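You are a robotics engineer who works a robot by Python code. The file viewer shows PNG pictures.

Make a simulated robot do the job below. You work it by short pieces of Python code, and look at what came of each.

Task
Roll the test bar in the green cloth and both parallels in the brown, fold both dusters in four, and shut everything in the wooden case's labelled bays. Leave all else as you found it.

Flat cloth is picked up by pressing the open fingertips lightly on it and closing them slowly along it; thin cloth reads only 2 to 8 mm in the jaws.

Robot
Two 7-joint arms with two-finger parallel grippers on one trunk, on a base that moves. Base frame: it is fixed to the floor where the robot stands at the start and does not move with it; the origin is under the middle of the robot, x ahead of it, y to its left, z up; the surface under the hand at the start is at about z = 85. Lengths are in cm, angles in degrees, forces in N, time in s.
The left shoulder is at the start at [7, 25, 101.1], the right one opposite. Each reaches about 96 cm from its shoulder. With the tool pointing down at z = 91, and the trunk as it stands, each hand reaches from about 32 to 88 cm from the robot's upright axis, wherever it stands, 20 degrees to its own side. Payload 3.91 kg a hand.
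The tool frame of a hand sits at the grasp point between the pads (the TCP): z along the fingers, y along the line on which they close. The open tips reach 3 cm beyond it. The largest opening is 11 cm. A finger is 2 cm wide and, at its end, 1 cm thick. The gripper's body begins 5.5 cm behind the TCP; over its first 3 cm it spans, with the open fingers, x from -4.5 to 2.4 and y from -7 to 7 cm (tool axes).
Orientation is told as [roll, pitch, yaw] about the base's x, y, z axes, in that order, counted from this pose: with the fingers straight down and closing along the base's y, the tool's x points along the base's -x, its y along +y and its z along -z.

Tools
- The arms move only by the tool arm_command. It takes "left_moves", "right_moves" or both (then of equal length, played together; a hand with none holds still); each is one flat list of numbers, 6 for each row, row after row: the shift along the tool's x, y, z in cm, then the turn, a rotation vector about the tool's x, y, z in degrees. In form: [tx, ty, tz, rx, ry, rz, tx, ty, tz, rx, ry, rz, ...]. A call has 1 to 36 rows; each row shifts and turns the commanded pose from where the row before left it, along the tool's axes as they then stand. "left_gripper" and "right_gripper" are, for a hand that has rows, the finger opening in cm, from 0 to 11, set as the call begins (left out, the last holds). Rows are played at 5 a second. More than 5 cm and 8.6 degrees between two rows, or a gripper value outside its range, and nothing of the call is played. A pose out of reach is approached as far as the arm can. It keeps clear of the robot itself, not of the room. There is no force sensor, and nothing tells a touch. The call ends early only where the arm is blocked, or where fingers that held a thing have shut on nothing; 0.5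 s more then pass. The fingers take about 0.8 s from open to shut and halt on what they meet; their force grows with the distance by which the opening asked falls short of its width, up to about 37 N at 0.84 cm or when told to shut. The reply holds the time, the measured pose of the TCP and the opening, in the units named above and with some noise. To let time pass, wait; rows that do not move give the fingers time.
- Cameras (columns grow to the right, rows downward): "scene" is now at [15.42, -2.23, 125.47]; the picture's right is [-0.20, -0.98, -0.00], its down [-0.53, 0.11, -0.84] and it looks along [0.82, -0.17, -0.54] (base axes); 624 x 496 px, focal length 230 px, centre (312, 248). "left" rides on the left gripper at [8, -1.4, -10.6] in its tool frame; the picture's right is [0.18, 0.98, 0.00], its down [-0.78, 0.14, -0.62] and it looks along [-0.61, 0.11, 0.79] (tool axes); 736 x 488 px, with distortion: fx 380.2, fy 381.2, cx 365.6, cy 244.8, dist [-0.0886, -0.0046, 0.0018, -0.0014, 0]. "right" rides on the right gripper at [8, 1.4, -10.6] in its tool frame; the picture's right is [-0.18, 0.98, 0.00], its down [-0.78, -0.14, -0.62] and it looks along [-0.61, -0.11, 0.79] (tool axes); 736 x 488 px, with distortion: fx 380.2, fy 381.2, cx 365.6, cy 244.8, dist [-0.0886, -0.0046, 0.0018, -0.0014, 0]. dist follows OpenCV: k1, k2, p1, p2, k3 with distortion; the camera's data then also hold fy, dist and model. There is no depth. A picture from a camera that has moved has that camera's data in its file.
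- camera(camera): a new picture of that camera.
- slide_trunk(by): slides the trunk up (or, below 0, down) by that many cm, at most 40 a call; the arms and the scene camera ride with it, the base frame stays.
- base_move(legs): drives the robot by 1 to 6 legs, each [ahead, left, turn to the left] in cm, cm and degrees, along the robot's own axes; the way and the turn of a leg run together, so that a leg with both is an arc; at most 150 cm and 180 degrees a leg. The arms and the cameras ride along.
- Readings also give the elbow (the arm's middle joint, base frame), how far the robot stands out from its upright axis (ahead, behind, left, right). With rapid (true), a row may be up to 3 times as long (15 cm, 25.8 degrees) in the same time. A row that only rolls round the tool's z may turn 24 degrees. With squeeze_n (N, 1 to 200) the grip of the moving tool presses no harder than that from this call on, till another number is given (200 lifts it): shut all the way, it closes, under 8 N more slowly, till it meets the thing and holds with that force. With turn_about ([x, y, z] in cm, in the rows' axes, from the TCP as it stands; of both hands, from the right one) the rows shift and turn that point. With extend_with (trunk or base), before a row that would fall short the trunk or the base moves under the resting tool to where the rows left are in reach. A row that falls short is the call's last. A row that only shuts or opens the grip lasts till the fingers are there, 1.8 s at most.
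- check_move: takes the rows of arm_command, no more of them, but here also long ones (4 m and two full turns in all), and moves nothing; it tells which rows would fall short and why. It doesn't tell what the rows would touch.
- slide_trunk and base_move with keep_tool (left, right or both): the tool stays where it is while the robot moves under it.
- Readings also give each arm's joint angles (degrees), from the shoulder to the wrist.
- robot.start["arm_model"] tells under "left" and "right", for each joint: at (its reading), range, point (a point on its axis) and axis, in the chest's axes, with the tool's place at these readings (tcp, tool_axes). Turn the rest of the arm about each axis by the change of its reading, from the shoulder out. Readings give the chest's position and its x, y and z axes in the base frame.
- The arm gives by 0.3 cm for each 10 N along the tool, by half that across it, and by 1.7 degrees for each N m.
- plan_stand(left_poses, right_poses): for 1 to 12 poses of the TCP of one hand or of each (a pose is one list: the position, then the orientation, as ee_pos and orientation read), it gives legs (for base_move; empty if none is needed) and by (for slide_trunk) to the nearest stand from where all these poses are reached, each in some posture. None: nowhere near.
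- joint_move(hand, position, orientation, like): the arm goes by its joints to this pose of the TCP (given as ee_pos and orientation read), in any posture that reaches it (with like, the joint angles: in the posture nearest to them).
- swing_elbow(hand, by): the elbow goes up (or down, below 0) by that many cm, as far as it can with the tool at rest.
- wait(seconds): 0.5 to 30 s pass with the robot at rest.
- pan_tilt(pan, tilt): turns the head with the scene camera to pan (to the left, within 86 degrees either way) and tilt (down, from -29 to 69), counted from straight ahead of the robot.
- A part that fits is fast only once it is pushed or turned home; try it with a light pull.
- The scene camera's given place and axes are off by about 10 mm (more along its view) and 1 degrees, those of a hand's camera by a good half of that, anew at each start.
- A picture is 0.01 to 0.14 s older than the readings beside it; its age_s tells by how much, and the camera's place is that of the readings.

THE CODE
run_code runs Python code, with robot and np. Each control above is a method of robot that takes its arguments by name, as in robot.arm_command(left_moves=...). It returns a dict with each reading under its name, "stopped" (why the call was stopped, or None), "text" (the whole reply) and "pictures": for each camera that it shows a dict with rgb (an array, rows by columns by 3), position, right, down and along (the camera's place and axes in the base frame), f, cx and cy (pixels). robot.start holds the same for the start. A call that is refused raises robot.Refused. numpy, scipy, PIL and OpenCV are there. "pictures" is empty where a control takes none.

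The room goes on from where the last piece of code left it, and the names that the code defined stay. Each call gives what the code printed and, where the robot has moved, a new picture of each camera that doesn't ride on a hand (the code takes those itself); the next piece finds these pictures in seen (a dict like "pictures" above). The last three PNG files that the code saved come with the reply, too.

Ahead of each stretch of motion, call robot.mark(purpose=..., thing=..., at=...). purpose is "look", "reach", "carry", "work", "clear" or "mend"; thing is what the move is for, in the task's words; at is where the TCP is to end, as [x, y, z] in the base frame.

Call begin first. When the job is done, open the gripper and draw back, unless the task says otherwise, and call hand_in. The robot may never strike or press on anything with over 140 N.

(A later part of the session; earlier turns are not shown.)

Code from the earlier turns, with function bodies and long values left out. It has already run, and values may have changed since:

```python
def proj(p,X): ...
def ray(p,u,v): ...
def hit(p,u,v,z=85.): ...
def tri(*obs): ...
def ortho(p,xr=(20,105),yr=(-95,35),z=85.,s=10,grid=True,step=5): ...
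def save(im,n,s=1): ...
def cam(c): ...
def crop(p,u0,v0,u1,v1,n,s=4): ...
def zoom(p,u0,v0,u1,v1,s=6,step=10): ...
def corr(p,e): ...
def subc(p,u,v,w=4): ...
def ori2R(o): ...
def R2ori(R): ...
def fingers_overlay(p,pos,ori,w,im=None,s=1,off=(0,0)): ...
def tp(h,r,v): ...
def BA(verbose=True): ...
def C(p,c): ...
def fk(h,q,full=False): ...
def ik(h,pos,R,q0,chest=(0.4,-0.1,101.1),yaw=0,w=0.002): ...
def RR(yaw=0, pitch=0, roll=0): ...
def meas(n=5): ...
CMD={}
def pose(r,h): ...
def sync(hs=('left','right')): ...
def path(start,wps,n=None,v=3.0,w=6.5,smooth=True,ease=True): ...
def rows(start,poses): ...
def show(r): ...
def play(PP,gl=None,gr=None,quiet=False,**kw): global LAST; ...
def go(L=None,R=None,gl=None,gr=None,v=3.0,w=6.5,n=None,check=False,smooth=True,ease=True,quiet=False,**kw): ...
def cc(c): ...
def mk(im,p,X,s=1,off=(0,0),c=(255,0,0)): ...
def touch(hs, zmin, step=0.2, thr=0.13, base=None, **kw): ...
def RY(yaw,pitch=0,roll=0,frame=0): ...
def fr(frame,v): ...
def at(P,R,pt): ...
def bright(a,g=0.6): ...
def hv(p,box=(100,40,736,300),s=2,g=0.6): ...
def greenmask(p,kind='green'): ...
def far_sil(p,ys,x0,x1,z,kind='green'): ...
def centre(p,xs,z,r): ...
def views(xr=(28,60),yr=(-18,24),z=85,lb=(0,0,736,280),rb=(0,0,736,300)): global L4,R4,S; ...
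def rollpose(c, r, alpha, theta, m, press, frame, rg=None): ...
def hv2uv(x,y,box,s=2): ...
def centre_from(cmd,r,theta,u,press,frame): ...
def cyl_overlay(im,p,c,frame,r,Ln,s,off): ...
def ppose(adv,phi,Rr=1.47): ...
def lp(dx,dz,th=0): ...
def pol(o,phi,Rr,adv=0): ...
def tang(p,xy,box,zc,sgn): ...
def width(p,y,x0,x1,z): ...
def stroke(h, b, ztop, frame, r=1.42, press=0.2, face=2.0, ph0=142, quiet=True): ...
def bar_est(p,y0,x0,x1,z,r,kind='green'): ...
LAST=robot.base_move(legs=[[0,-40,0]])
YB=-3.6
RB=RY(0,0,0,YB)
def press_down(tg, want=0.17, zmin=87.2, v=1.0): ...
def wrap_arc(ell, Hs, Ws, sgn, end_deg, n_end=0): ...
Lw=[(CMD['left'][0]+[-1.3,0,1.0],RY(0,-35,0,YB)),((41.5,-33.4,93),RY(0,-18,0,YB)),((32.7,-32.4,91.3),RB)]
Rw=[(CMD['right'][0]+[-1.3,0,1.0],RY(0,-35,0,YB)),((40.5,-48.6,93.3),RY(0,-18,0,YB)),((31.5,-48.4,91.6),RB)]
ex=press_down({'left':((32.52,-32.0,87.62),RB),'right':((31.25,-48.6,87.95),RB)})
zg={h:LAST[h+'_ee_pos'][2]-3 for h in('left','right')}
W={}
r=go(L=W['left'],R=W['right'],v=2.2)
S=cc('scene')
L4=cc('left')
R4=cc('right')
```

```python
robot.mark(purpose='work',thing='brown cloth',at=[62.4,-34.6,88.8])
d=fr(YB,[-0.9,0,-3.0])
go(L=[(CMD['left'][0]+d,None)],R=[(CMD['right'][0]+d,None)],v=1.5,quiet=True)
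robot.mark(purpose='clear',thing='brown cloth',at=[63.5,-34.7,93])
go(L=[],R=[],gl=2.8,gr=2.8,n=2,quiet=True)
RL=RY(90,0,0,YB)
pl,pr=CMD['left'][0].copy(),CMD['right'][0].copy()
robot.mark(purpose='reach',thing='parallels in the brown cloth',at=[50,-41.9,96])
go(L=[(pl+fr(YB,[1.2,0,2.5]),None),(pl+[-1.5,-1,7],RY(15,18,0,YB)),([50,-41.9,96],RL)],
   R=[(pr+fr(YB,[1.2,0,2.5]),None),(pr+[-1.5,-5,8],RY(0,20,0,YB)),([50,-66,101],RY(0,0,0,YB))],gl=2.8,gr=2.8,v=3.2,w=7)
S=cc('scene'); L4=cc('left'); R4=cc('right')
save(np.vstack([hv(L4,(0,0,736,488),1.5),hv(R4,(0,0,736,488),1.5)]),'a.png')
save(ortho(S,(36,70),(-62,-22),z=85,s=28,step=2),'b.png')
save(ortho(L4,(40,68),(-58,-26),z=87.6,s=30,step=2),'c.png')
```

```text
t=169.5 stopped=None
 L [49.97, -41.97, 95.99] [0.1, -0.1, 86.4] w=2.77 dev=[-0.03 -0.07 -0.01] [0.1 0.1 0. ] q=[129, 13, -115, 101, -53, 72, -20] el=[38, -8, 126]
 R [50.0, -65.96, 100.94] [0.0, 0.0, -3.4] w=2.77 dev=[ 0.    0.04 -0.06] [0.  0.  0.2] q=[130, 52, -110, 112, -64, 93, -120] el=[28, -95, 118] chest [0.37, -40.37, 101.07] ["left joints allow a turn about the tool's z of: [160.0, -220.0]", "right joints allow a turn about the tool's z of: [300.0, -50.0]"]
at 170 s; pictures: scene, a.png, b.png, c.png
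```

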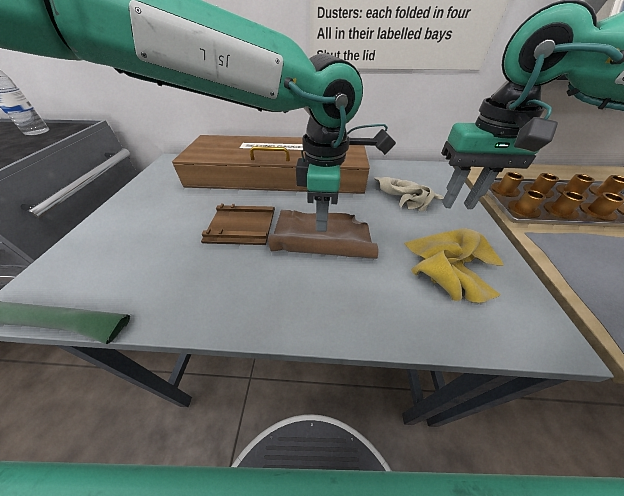

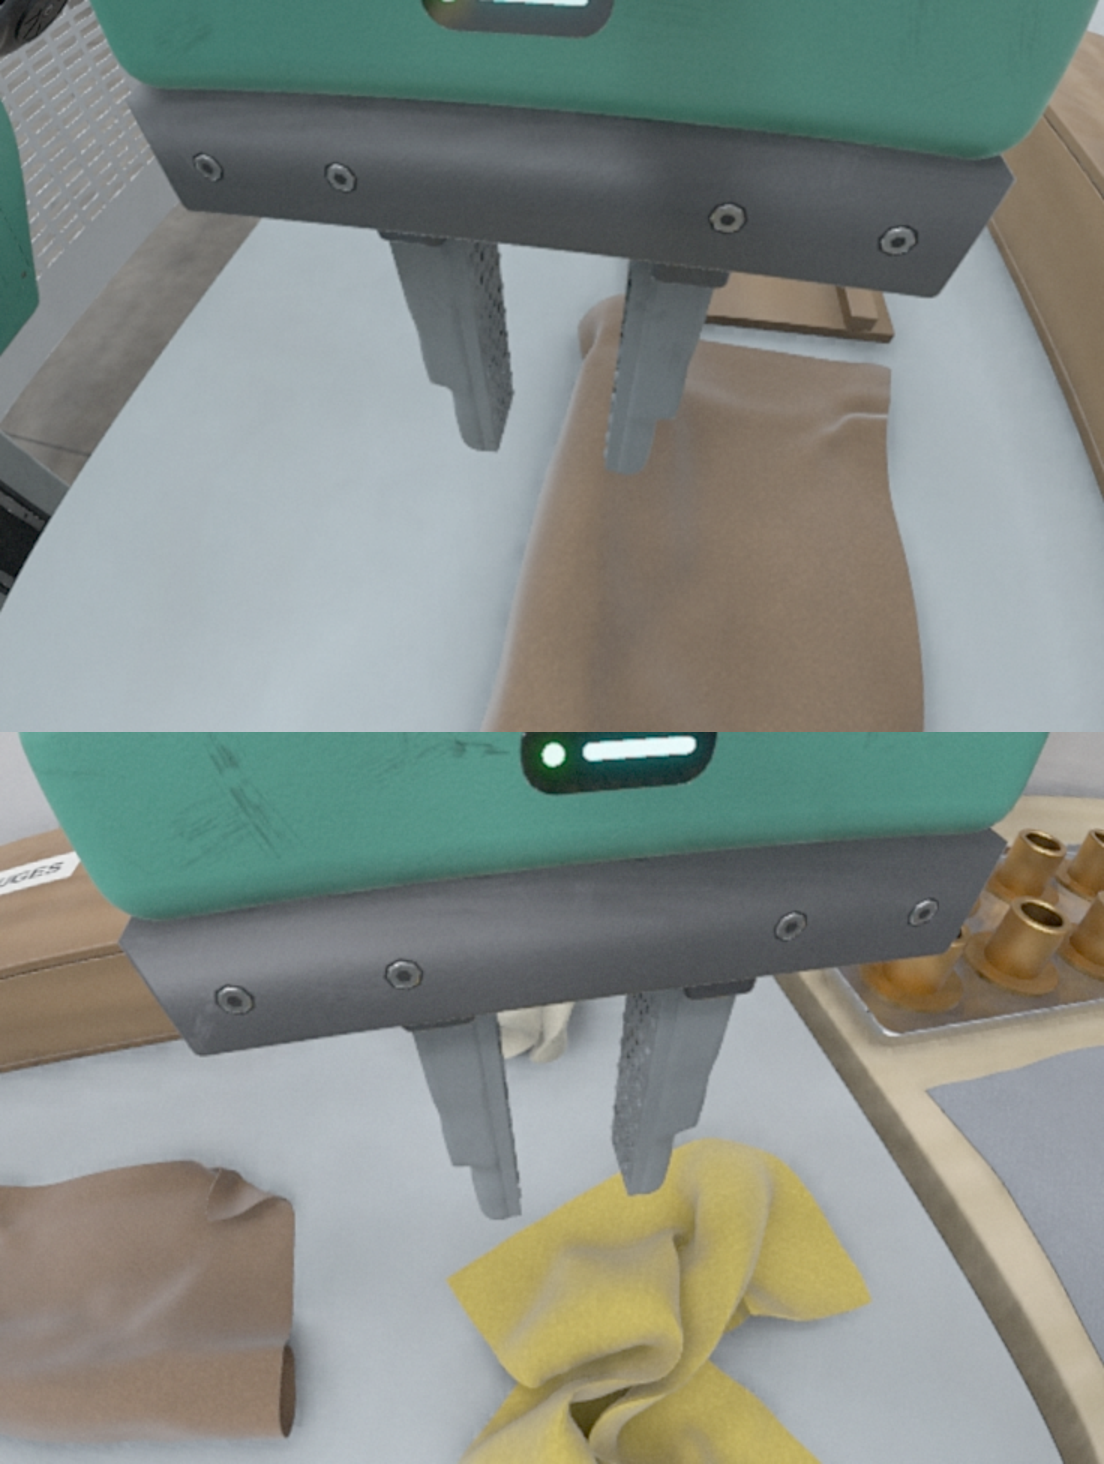

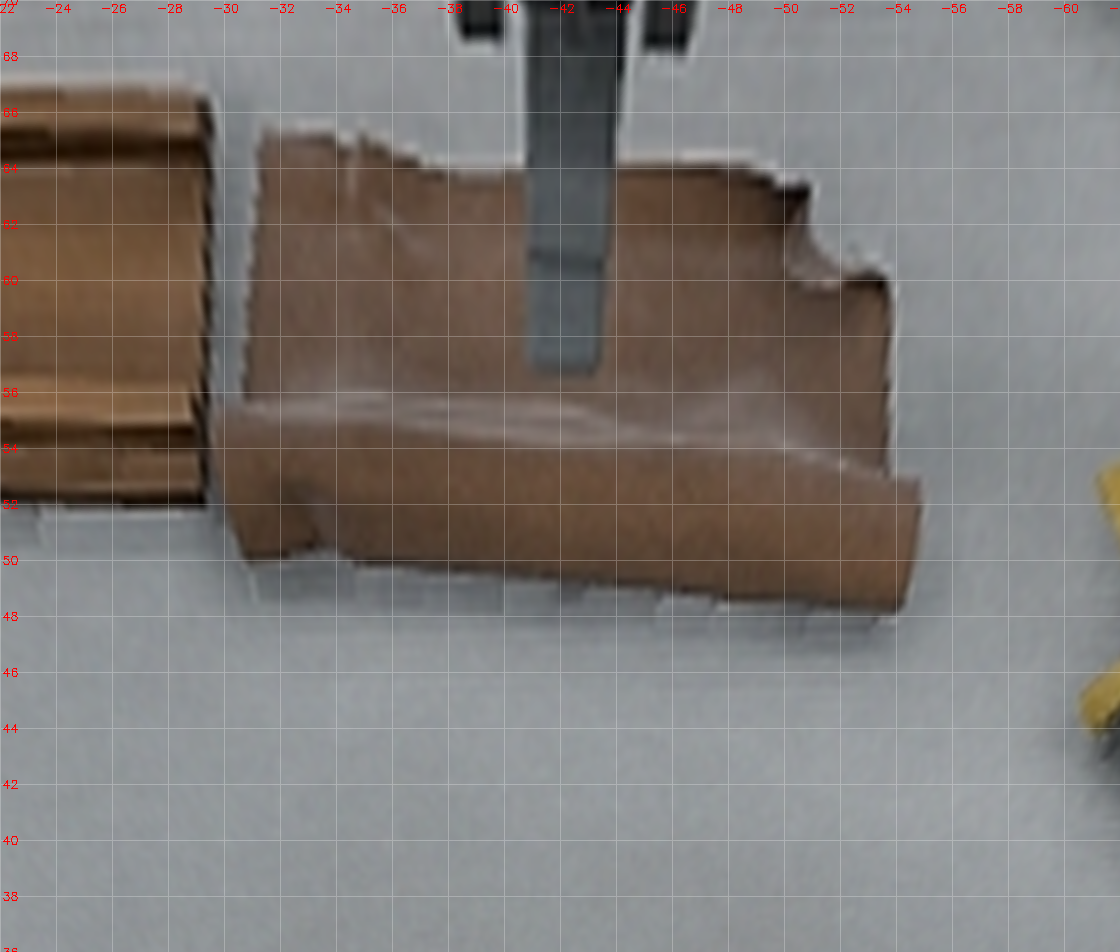

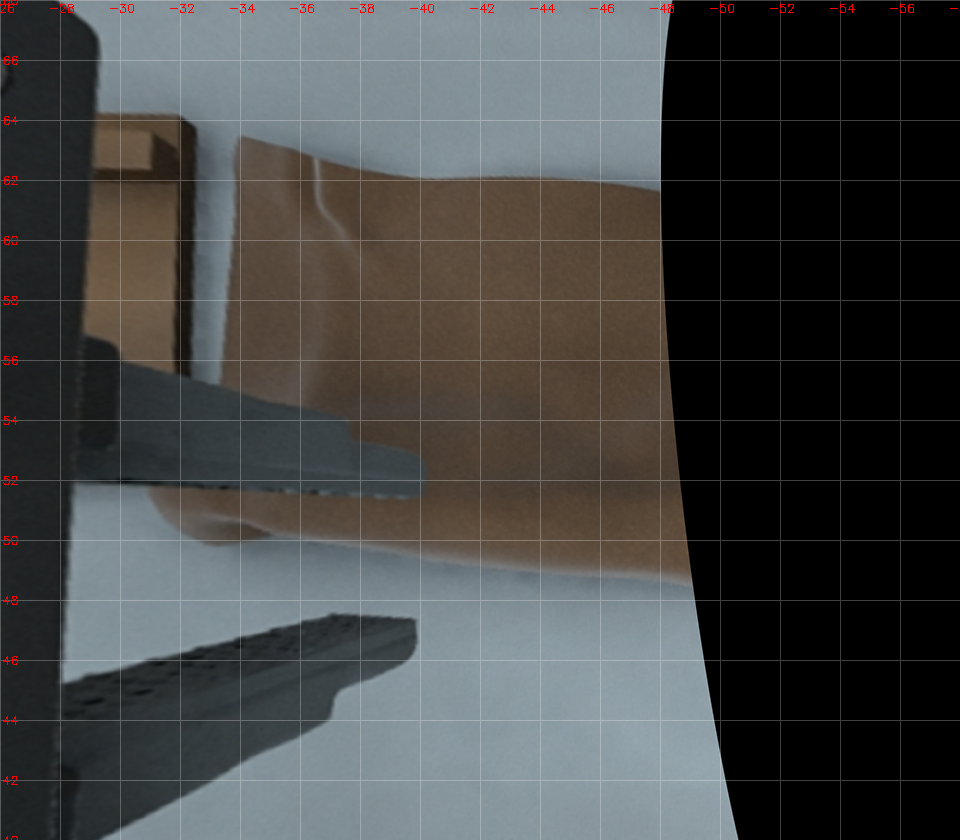

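```python
YB2=-5.0
RL=RY(90,0,0,YB2)
robot.mark(purpose='reach',thing='parallels in the brown cloth',at=[50.5,-42.0,88.25])
go(L=[([50.5,-42.0,92.5],RL),([50.5,-42.0,88.25],RL)],gl=5.6,v=2.0)
L4=cc('left'); R4=cc('right'); im1=hv(L4,(100,0,636,260),2)
go(L=[],gl=0,n=1,squeeze_n=32)
L4=cc('left'); R5=cc('right'); S=cc('scene')
save(np.vstack([im1,hv(L4,(100,0,636,260),2)]),'a.png')
save(hv(R5,(400,0,736,260),3),'b.png')
save(zoom(S,250,190,400,280,7),'c.png')
```

```text
t=170.9 stopped=None
 L [50.51, -41.98, 88.17] [-0.1, -0.3, 85.1] w=5.57 dev=[ 0.01  0.02 -0.08] [ 0.3 -0.1  0.1] q=[124, 11, -120, 103, -59, 64, -18] el=[40, -10, 123]
 R [50.0, -65.95, 100.95] [0.0, 0.0, -3.4] w=2.77 dev=[ 0.    0.05 -0.05] [0.  0.  0.2] q=[130, 52, -110, 112, -64, 93, -120] el=[28, -95, 118] chest [0.38, -40.38, 101.1] ["left joints allow a turn about the tool's z of: [160.0, -220.0]"]
t=172.3 stopped=None
 L [50.46, -42.01, 88.2] [0.0, 0.0, 85.1] w=2.24 dev=[-0.04 -0.01 -0.05] [0.  0.  0.1] q=[124, 11, -120, 103, -59, 64, -18] el=[40, -10, 123]
 R [50.0, -65.96, 100.93] [0.0, 0.0, -3.4] w=2.77 dev=[ 0.    0.04 -0.07] [0.  0.  0.2] q=[130, 52, -110, 112, -64, 93, -120] el=[28, -95, 118] chest [0.39, -40.38, 101.1] ["left joints allow a turn about the tool's z of: [160.0, -220.0]"]
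at 172 s; pictures: scene, a.png, b.png, c.png
```

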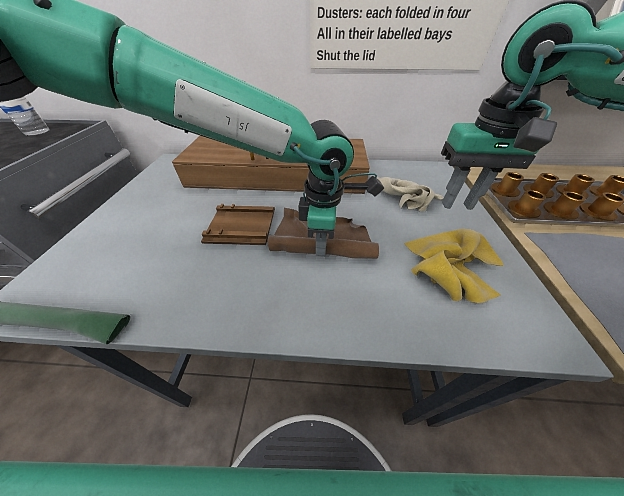

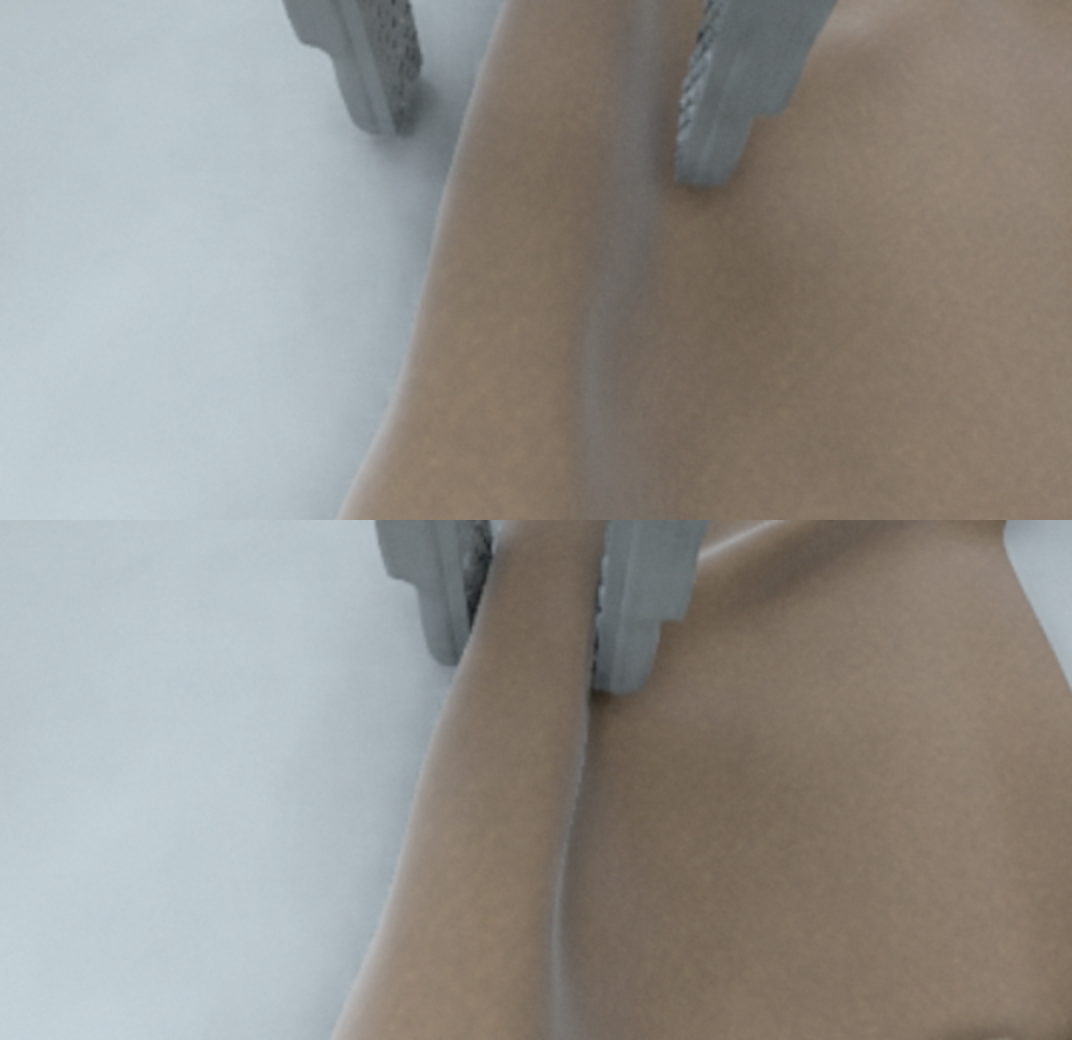

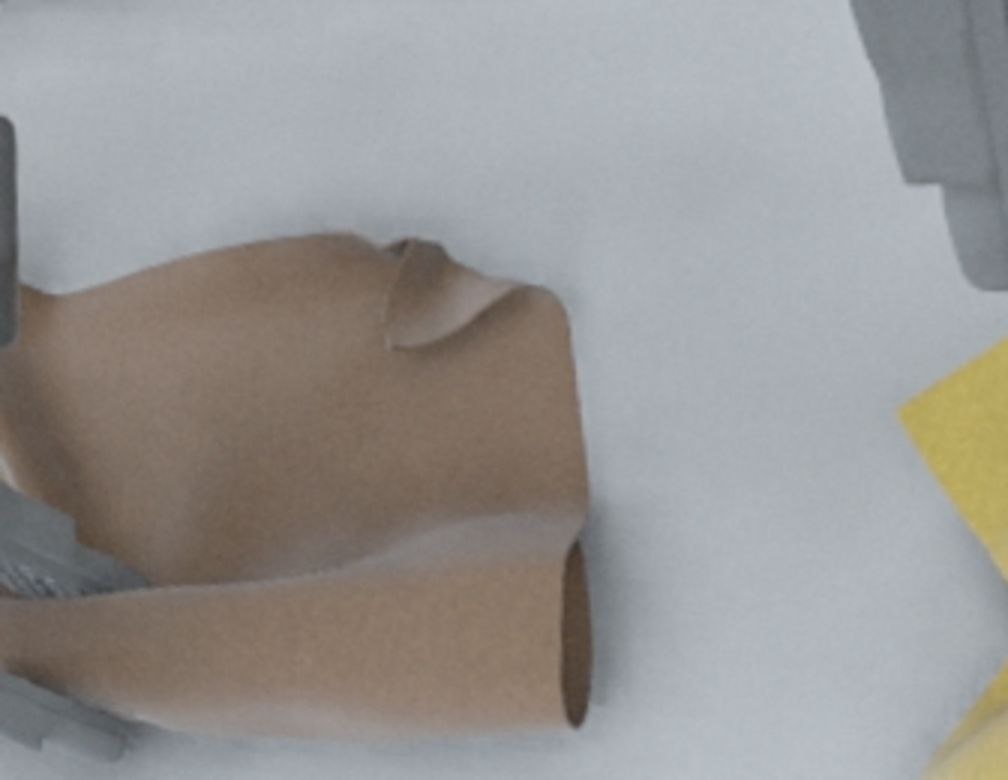

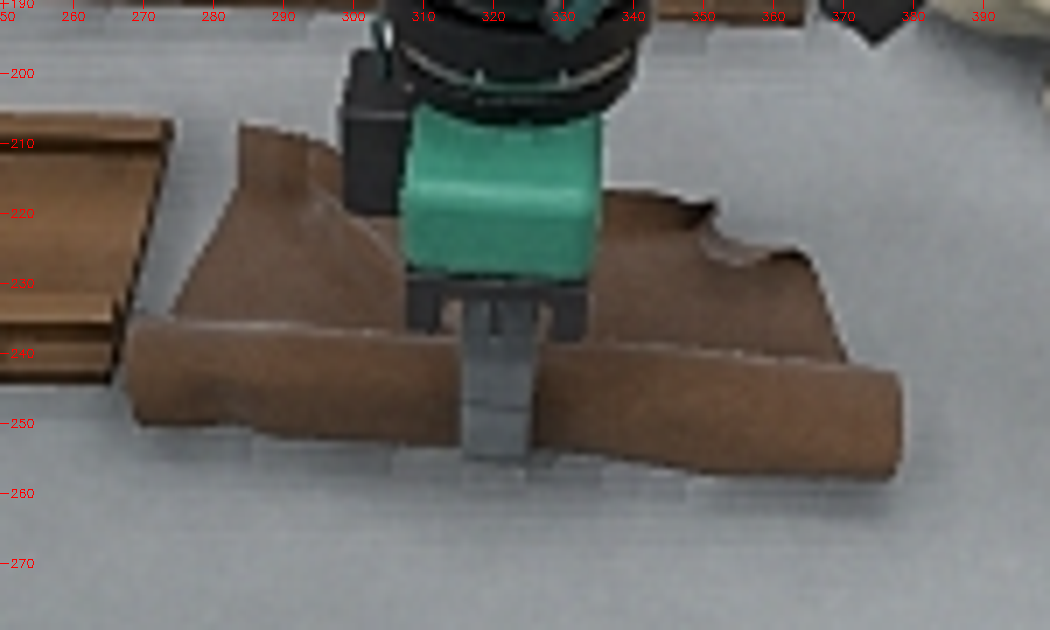

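```python
robot.mark(purpose='work',thing='parallels in the brown cloth',at=[43.5,-42.6,101.5])
go(L=[([50.2,-42.2,91.0],None),([46.5,-42.5,97.5],None),([43.5,-42.6,101.5],None)],v=2.2)
L4=cc('left'); R5=cc('right'); S=cc('scene')
save(hv(L4,(100,0,636,300),2),'a.png')
save(hv(R5,(300,0,736,360),2.5),'b.png')
save(zoom(S,220,130,430,320,5),'c.png')
```

```text
t=174.5 stopped=None
 L [43.43, -42.57, 101.45] [0.1, -0.1, 85.3] w=2.24 dev=[-0.07  0.03 -0.05] [0.1 0.1 0.3] q=[136, 14, -110, 107, -47, 75, -16] el=[34, -7, 129]
 R [50.0, -65.96, 100.93] [0.0, 0.0, -3.4] w=2.77 dev=[ 0.    0.04 -0.07] [0.  0.  0.2] q=[130, 52, -110, 112, -64, 93, -120] el=[28, -95, 118] chest [0.37, -40.38, 101.07] ["left joints allow a turn about the tool's z of: [170.0, -230.0]"]
at 175 s; pictures: scene, a.png, b.png, c.png
```

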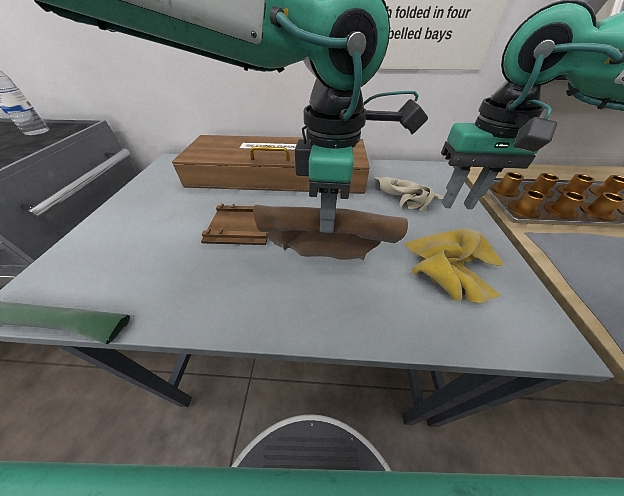

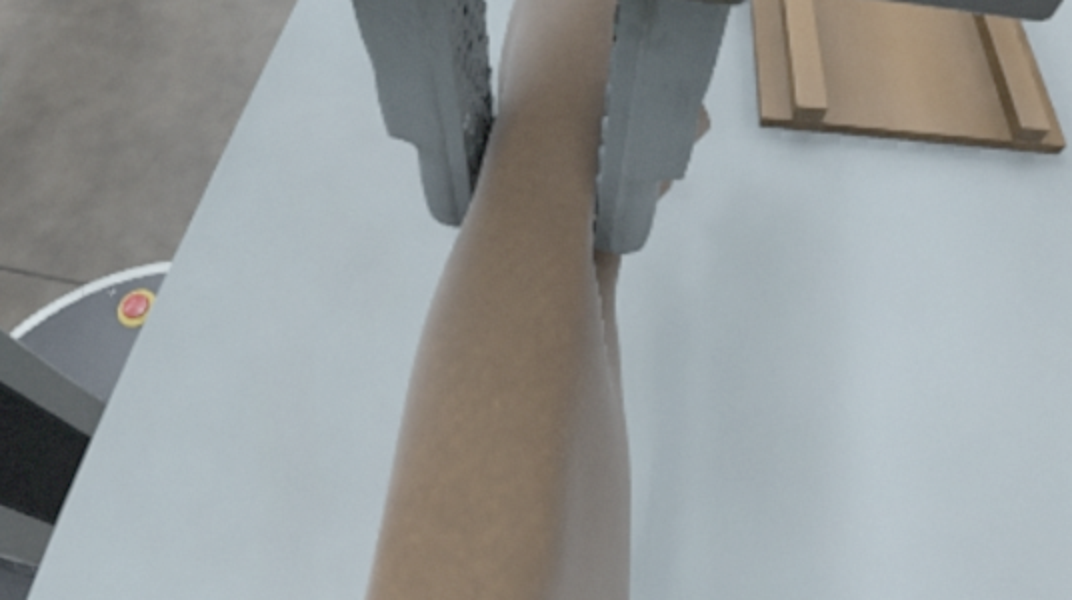

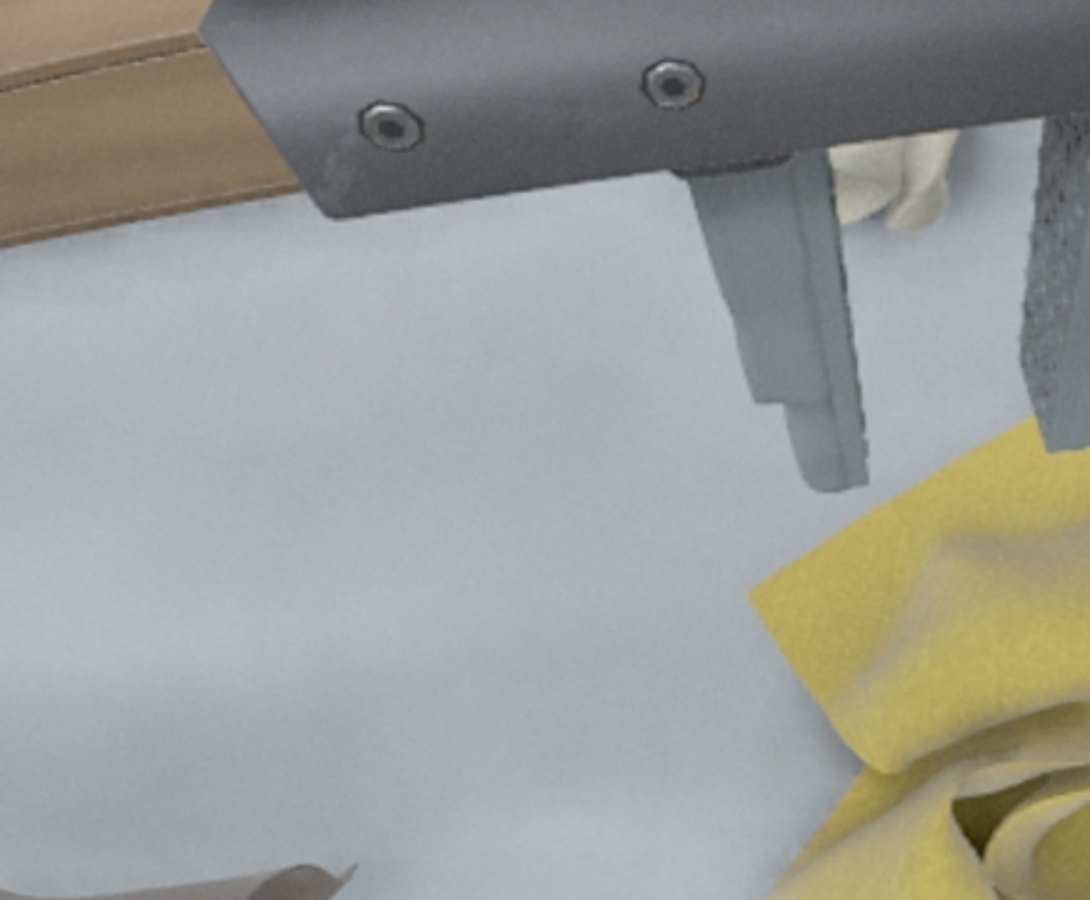

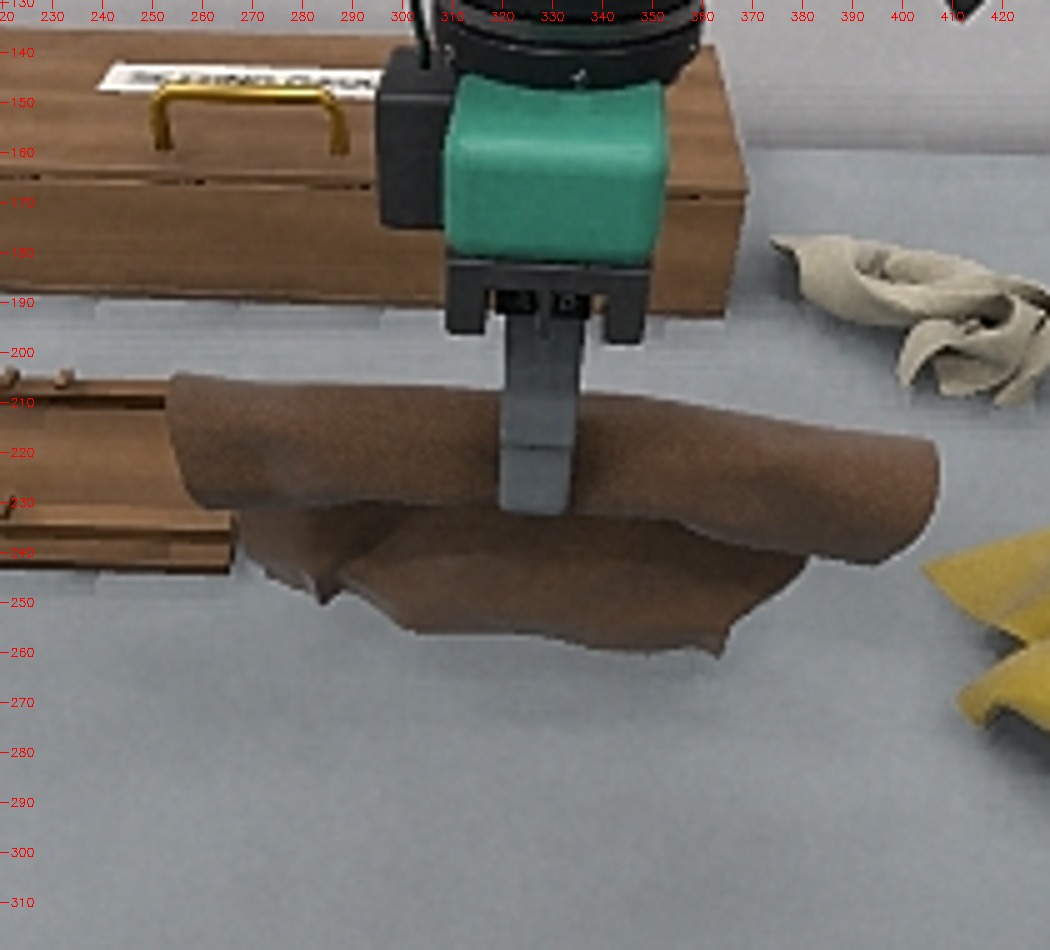

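```python
YB=-2.5; RL=RY(90,0,0,YB)
robot.mark(purpose='work',thing='parallels in the brown cloth',at=[56.0,-43.4,88.3])
go(L=[([45.8,-42.9,98.9],RL),([51.3,-43.2,94.2],RL),([55.0,-43.35,90.3],RL),([56.0,-43.4,88.75],RL),([56.0,-43.4,88.3],RL)],v=1.6)
L4=cc('left'); R5=cc('right'); S=cc('scene')
save(hv(L4,(100,0,636,300),2),'a.png')
save(hv(R5,(300,0,736,360),2.5),'b.png')
save(ortho(S,(36,70),(-62,-22),z=85,s=28,step=2),'c.png')
```

```text
t=178.4 stopped=None
 L [55.98, -43.36, 88.35] [-0.2, 0.1, 87.4] w=2.24 dev=[-0.02  0.04  0.05] [-0.1 -0.2 -0.1] q=[121, 8, -120, 92, -58, 67, -23] el=[42, -11, 121]
 R [49.99, -65.95, 100.95] [0.0, 0.0, -3.4] w=2.77 dev=[-0.01  0.05 -0.05] [0.  0.  0.2] q=[130, 52, -110, 112, -64, 93, -120] el=[28, -95, 118] chest [0.41, -40.38, 101.05] ["left joints allow a turn about the tool's z of: [150.0, -220.0]"]
at 179 s; pictures: scene, a.png, b.png, c.png
```

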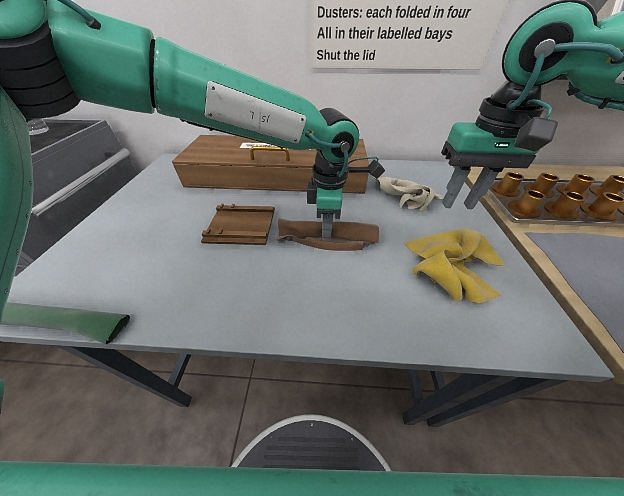

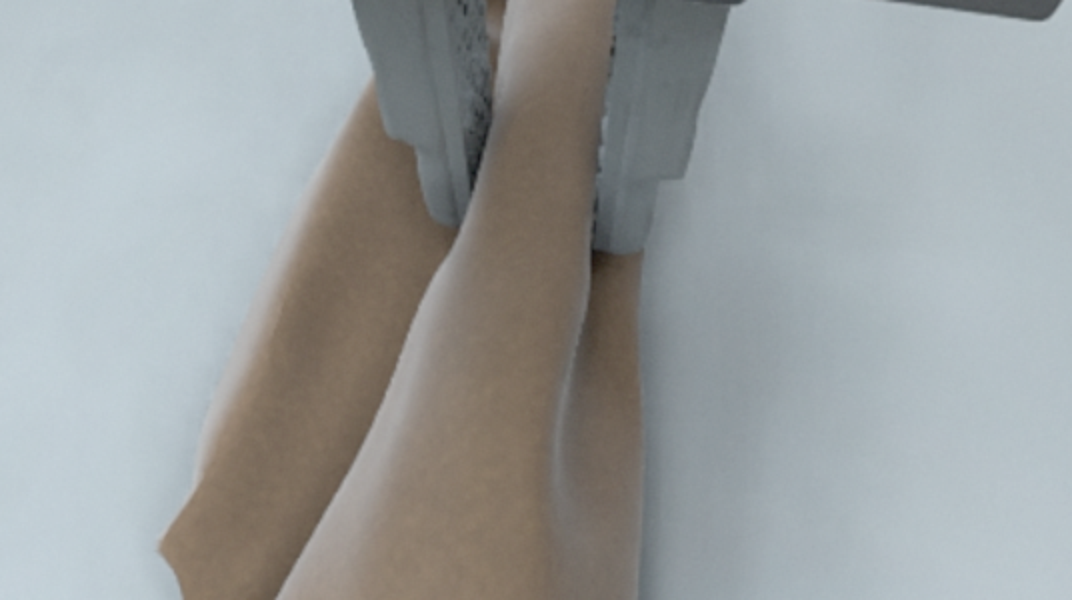

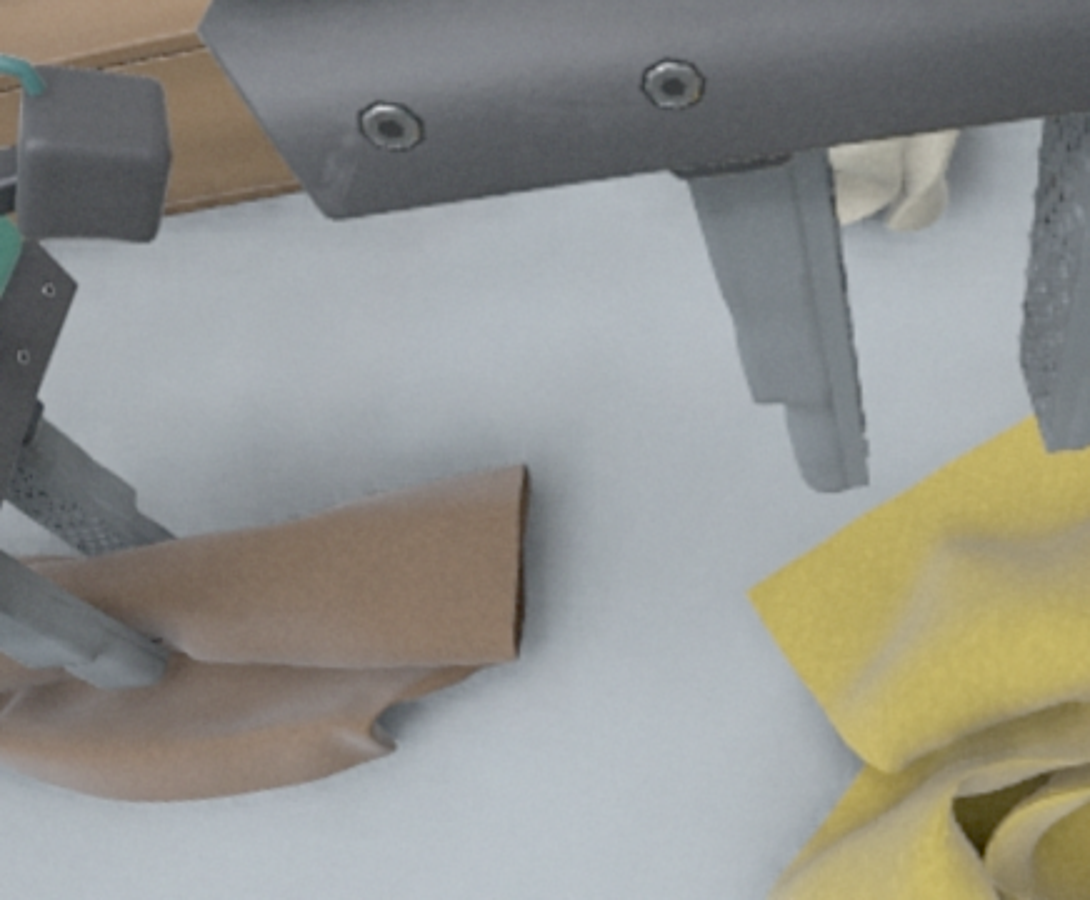

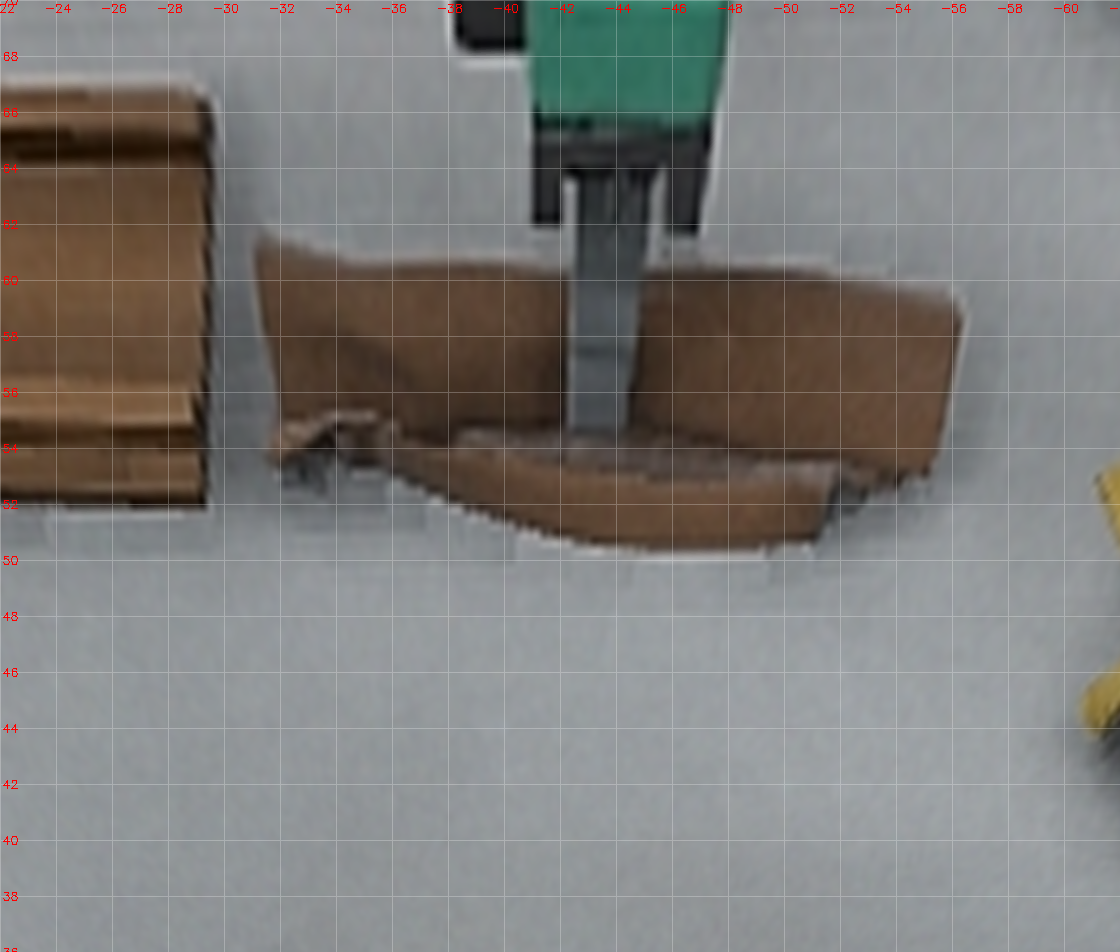

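```python
robot.mark(purpose='mend',thing='brown cloth',at=[65,-43.8,89.6])
go(L=[([57.3,-43.5,90.3],RL),([61,-43.65,90.5],RL),([64.5,-43.8,89.6],RL)],v=1.2)
L4=cc('left'); R5=cc('right'); S=cc('scene')
save(hv(L4,(100,0,736,300),2),'a.png')
save(hv(R5,(400,0,736,300),3),'b.png')
save(ortho(S,(46,76),(-62,-22),z=85,s=28,step=2),'c.png')
```

```text
t=181.0 stopped=None
 L [64.41, -43.8, 89.59] [-0.2, 0.1, 87.4] w=2.24 dev=[-0.09 -0.   -0.01] [-0.1 -0.2 -0.1] q=[116, 4, -119, 74, -56, 74, -35] el=[43, -14, 118]
 R [50.0, -65.96, 100.93] [0.0, 0.0, -3.4] w=2.77 dev=[ 0.    0.04 -0.07] [0.  0.  0.2] q=[130, 52, -110, 112, -64, 93, -120] el=[28, -95, 118] chest [0.44, -40.4, 101.08] ["left joints allow a turn about the tool's z of: [140.0, -220.0]"]
at 181 s; pictures: scene, a.png, b.png, c.png
```

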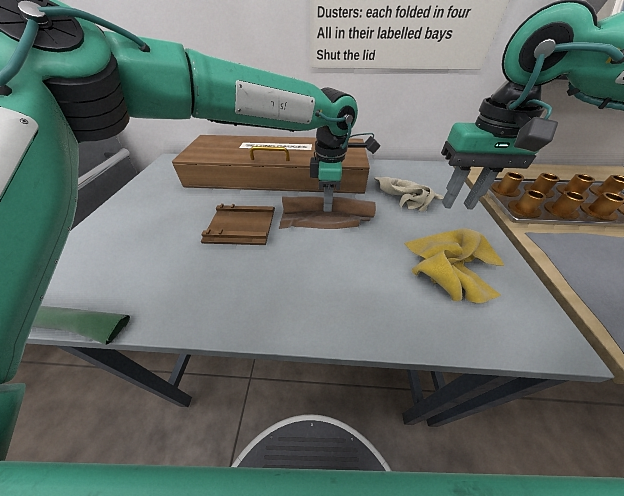

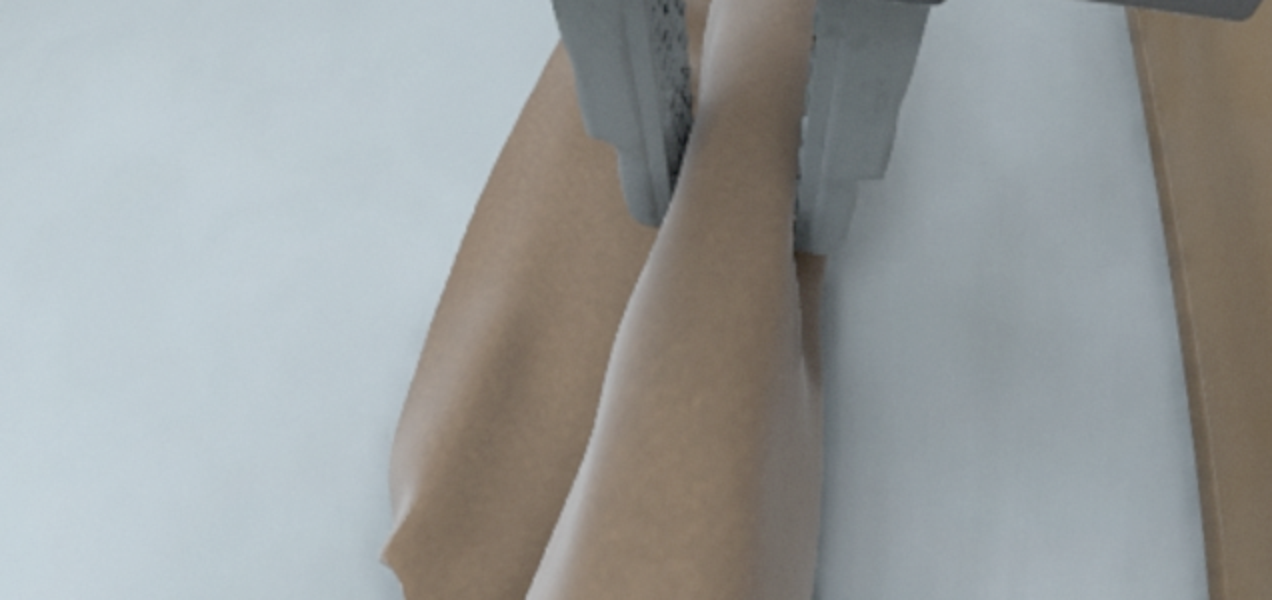

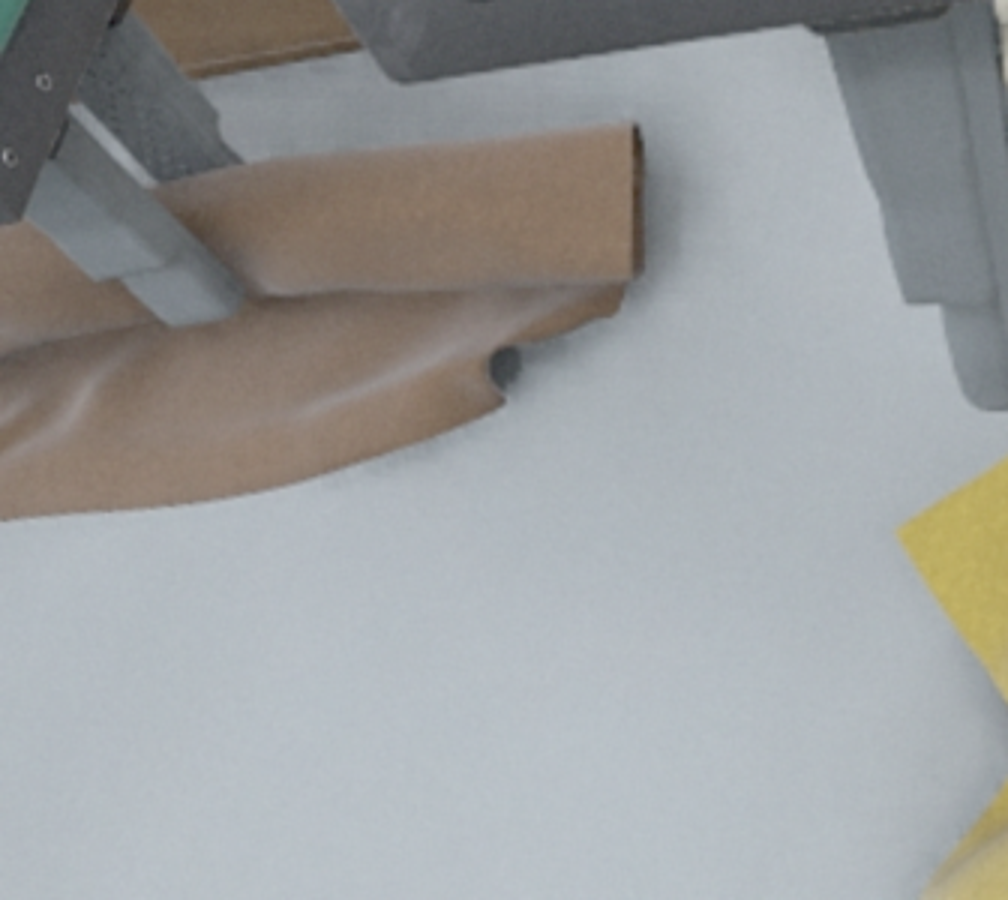

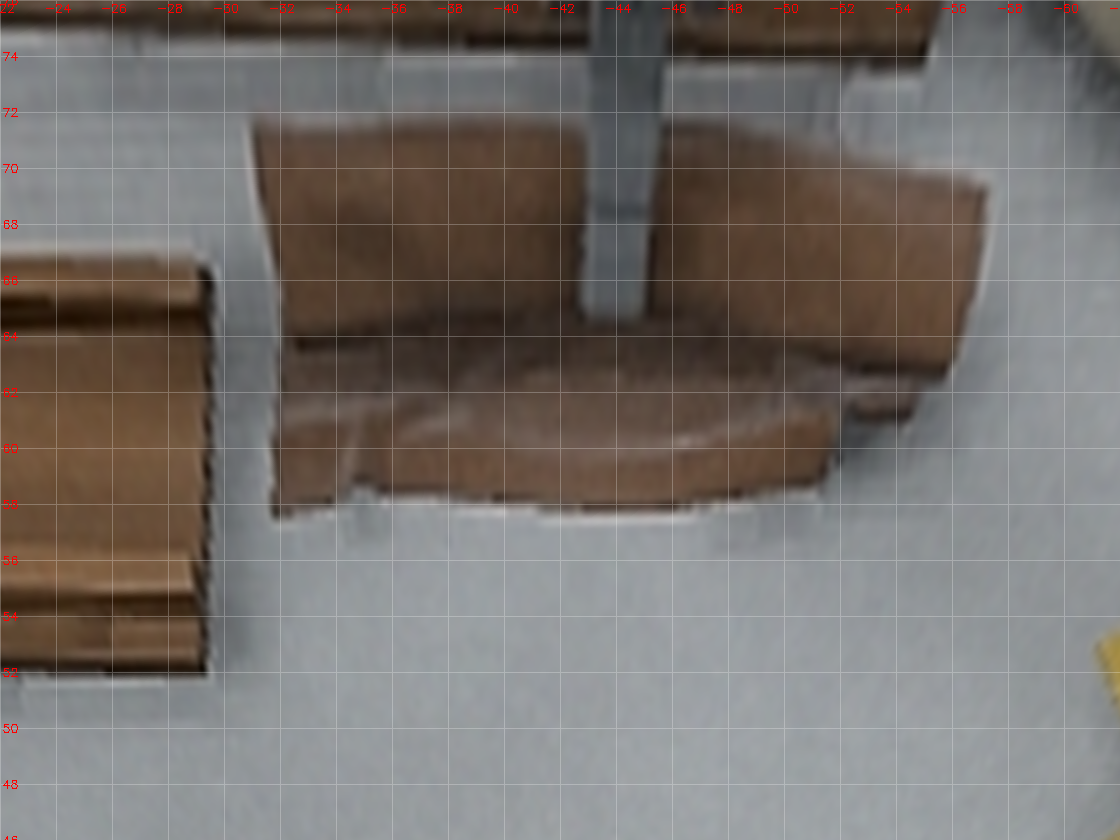

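```python
robot.mark(purpose='work',thing='parallels in the brown cloth',at=[65.6,-43.8,88.25])
go(L=[([65.4,-43.8,88.8],RL),([65.6,-43.8,88.22],RL)],v=0.8,n=3)
RB=RY(0,0,0,YB)
robot.mark(purpose='clear',thing='parallels in the brown cloth',at=[65.6,-43.8,93])
go(L=[],gl=3.8,n=2,quiet=True)
robot.mark(purpose='reach',thing='brown cloth',at=[58.8,-35.8,93])
go(L=[([65.6,-43.8,92.3],RL),([63.5,-40.5,94.5],RY(60,0,0,YB)),([60,-36.5,94],RY(15,0,0,YB)),([58.6,-35.8,92.5],RB)],
   R=[([50.5,-65.5,100.6],None),([53,-62,98.5],None),([57,-54.5,95],None),([57.9,-50.9,92.8],RB)],v=3,w=7)
views(xr=(50,74),yr=(-62,-26))
save(np.hstack([ortho(L4,(52,70),(-44,-28),z=85,s=35,step=2),ortho(R4,(52,70),(-58,-42),z=85.3,s=35,step=2)]),'c.png')
```

```text
t=182.0 stopped=None
 L [65.57, -43.84, 88.28] [-0.2, 0.1, 87.4] w=2.24 dev=[-0.03 -0.04  0.06] [-0.1 -0.2 -0.1] q=[114, 4, -120, 71, -57, 74, -36] el=[44, -15, 117]
 R [50.0, -65.96, 100.93] [0.0, 0.0, -3.4] w=2.77 dev=[ 0.    0.04 -0.07] [0.  0.  0.2] q=[130, 52, -110, 112, -64, 93, -120] el=[28, -95, 118] chest [0.44, -40.4, 101.08] ["left joints allow a turn about the tool's z of: [140.0, -220.0]"]
t=187.7 stopped=None
 L [58.67, -35.83, 92.49] [-0.2, -0.1, -2.4] w=3.84 dev=[ 0.07 -0.03 -0.01] [-0.2 -0.1  0.1] q=[115, 21, -108, 93, -67, 81, -116] el=[42, -3, 117]
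 R [57.86, -50.93, 92.74] [0.1, 0.0, -2.6] w=2.77 dev=[-0.04 -0.03 -0.06] [ 0.1 -0.  -0.1] q=[117, 29, -110, 98, -67, 81, -114] el=[39, -83, 117] chest [0.44, -40.32, 101.15] ["left joints allow a turn about the tool's z of: [60.0, -310.0]", "right joints allow a turn about the tool's z of: [300.0, -60.0]"]
at 188 s; pictures: scene, a.png, b.png, c.png
```

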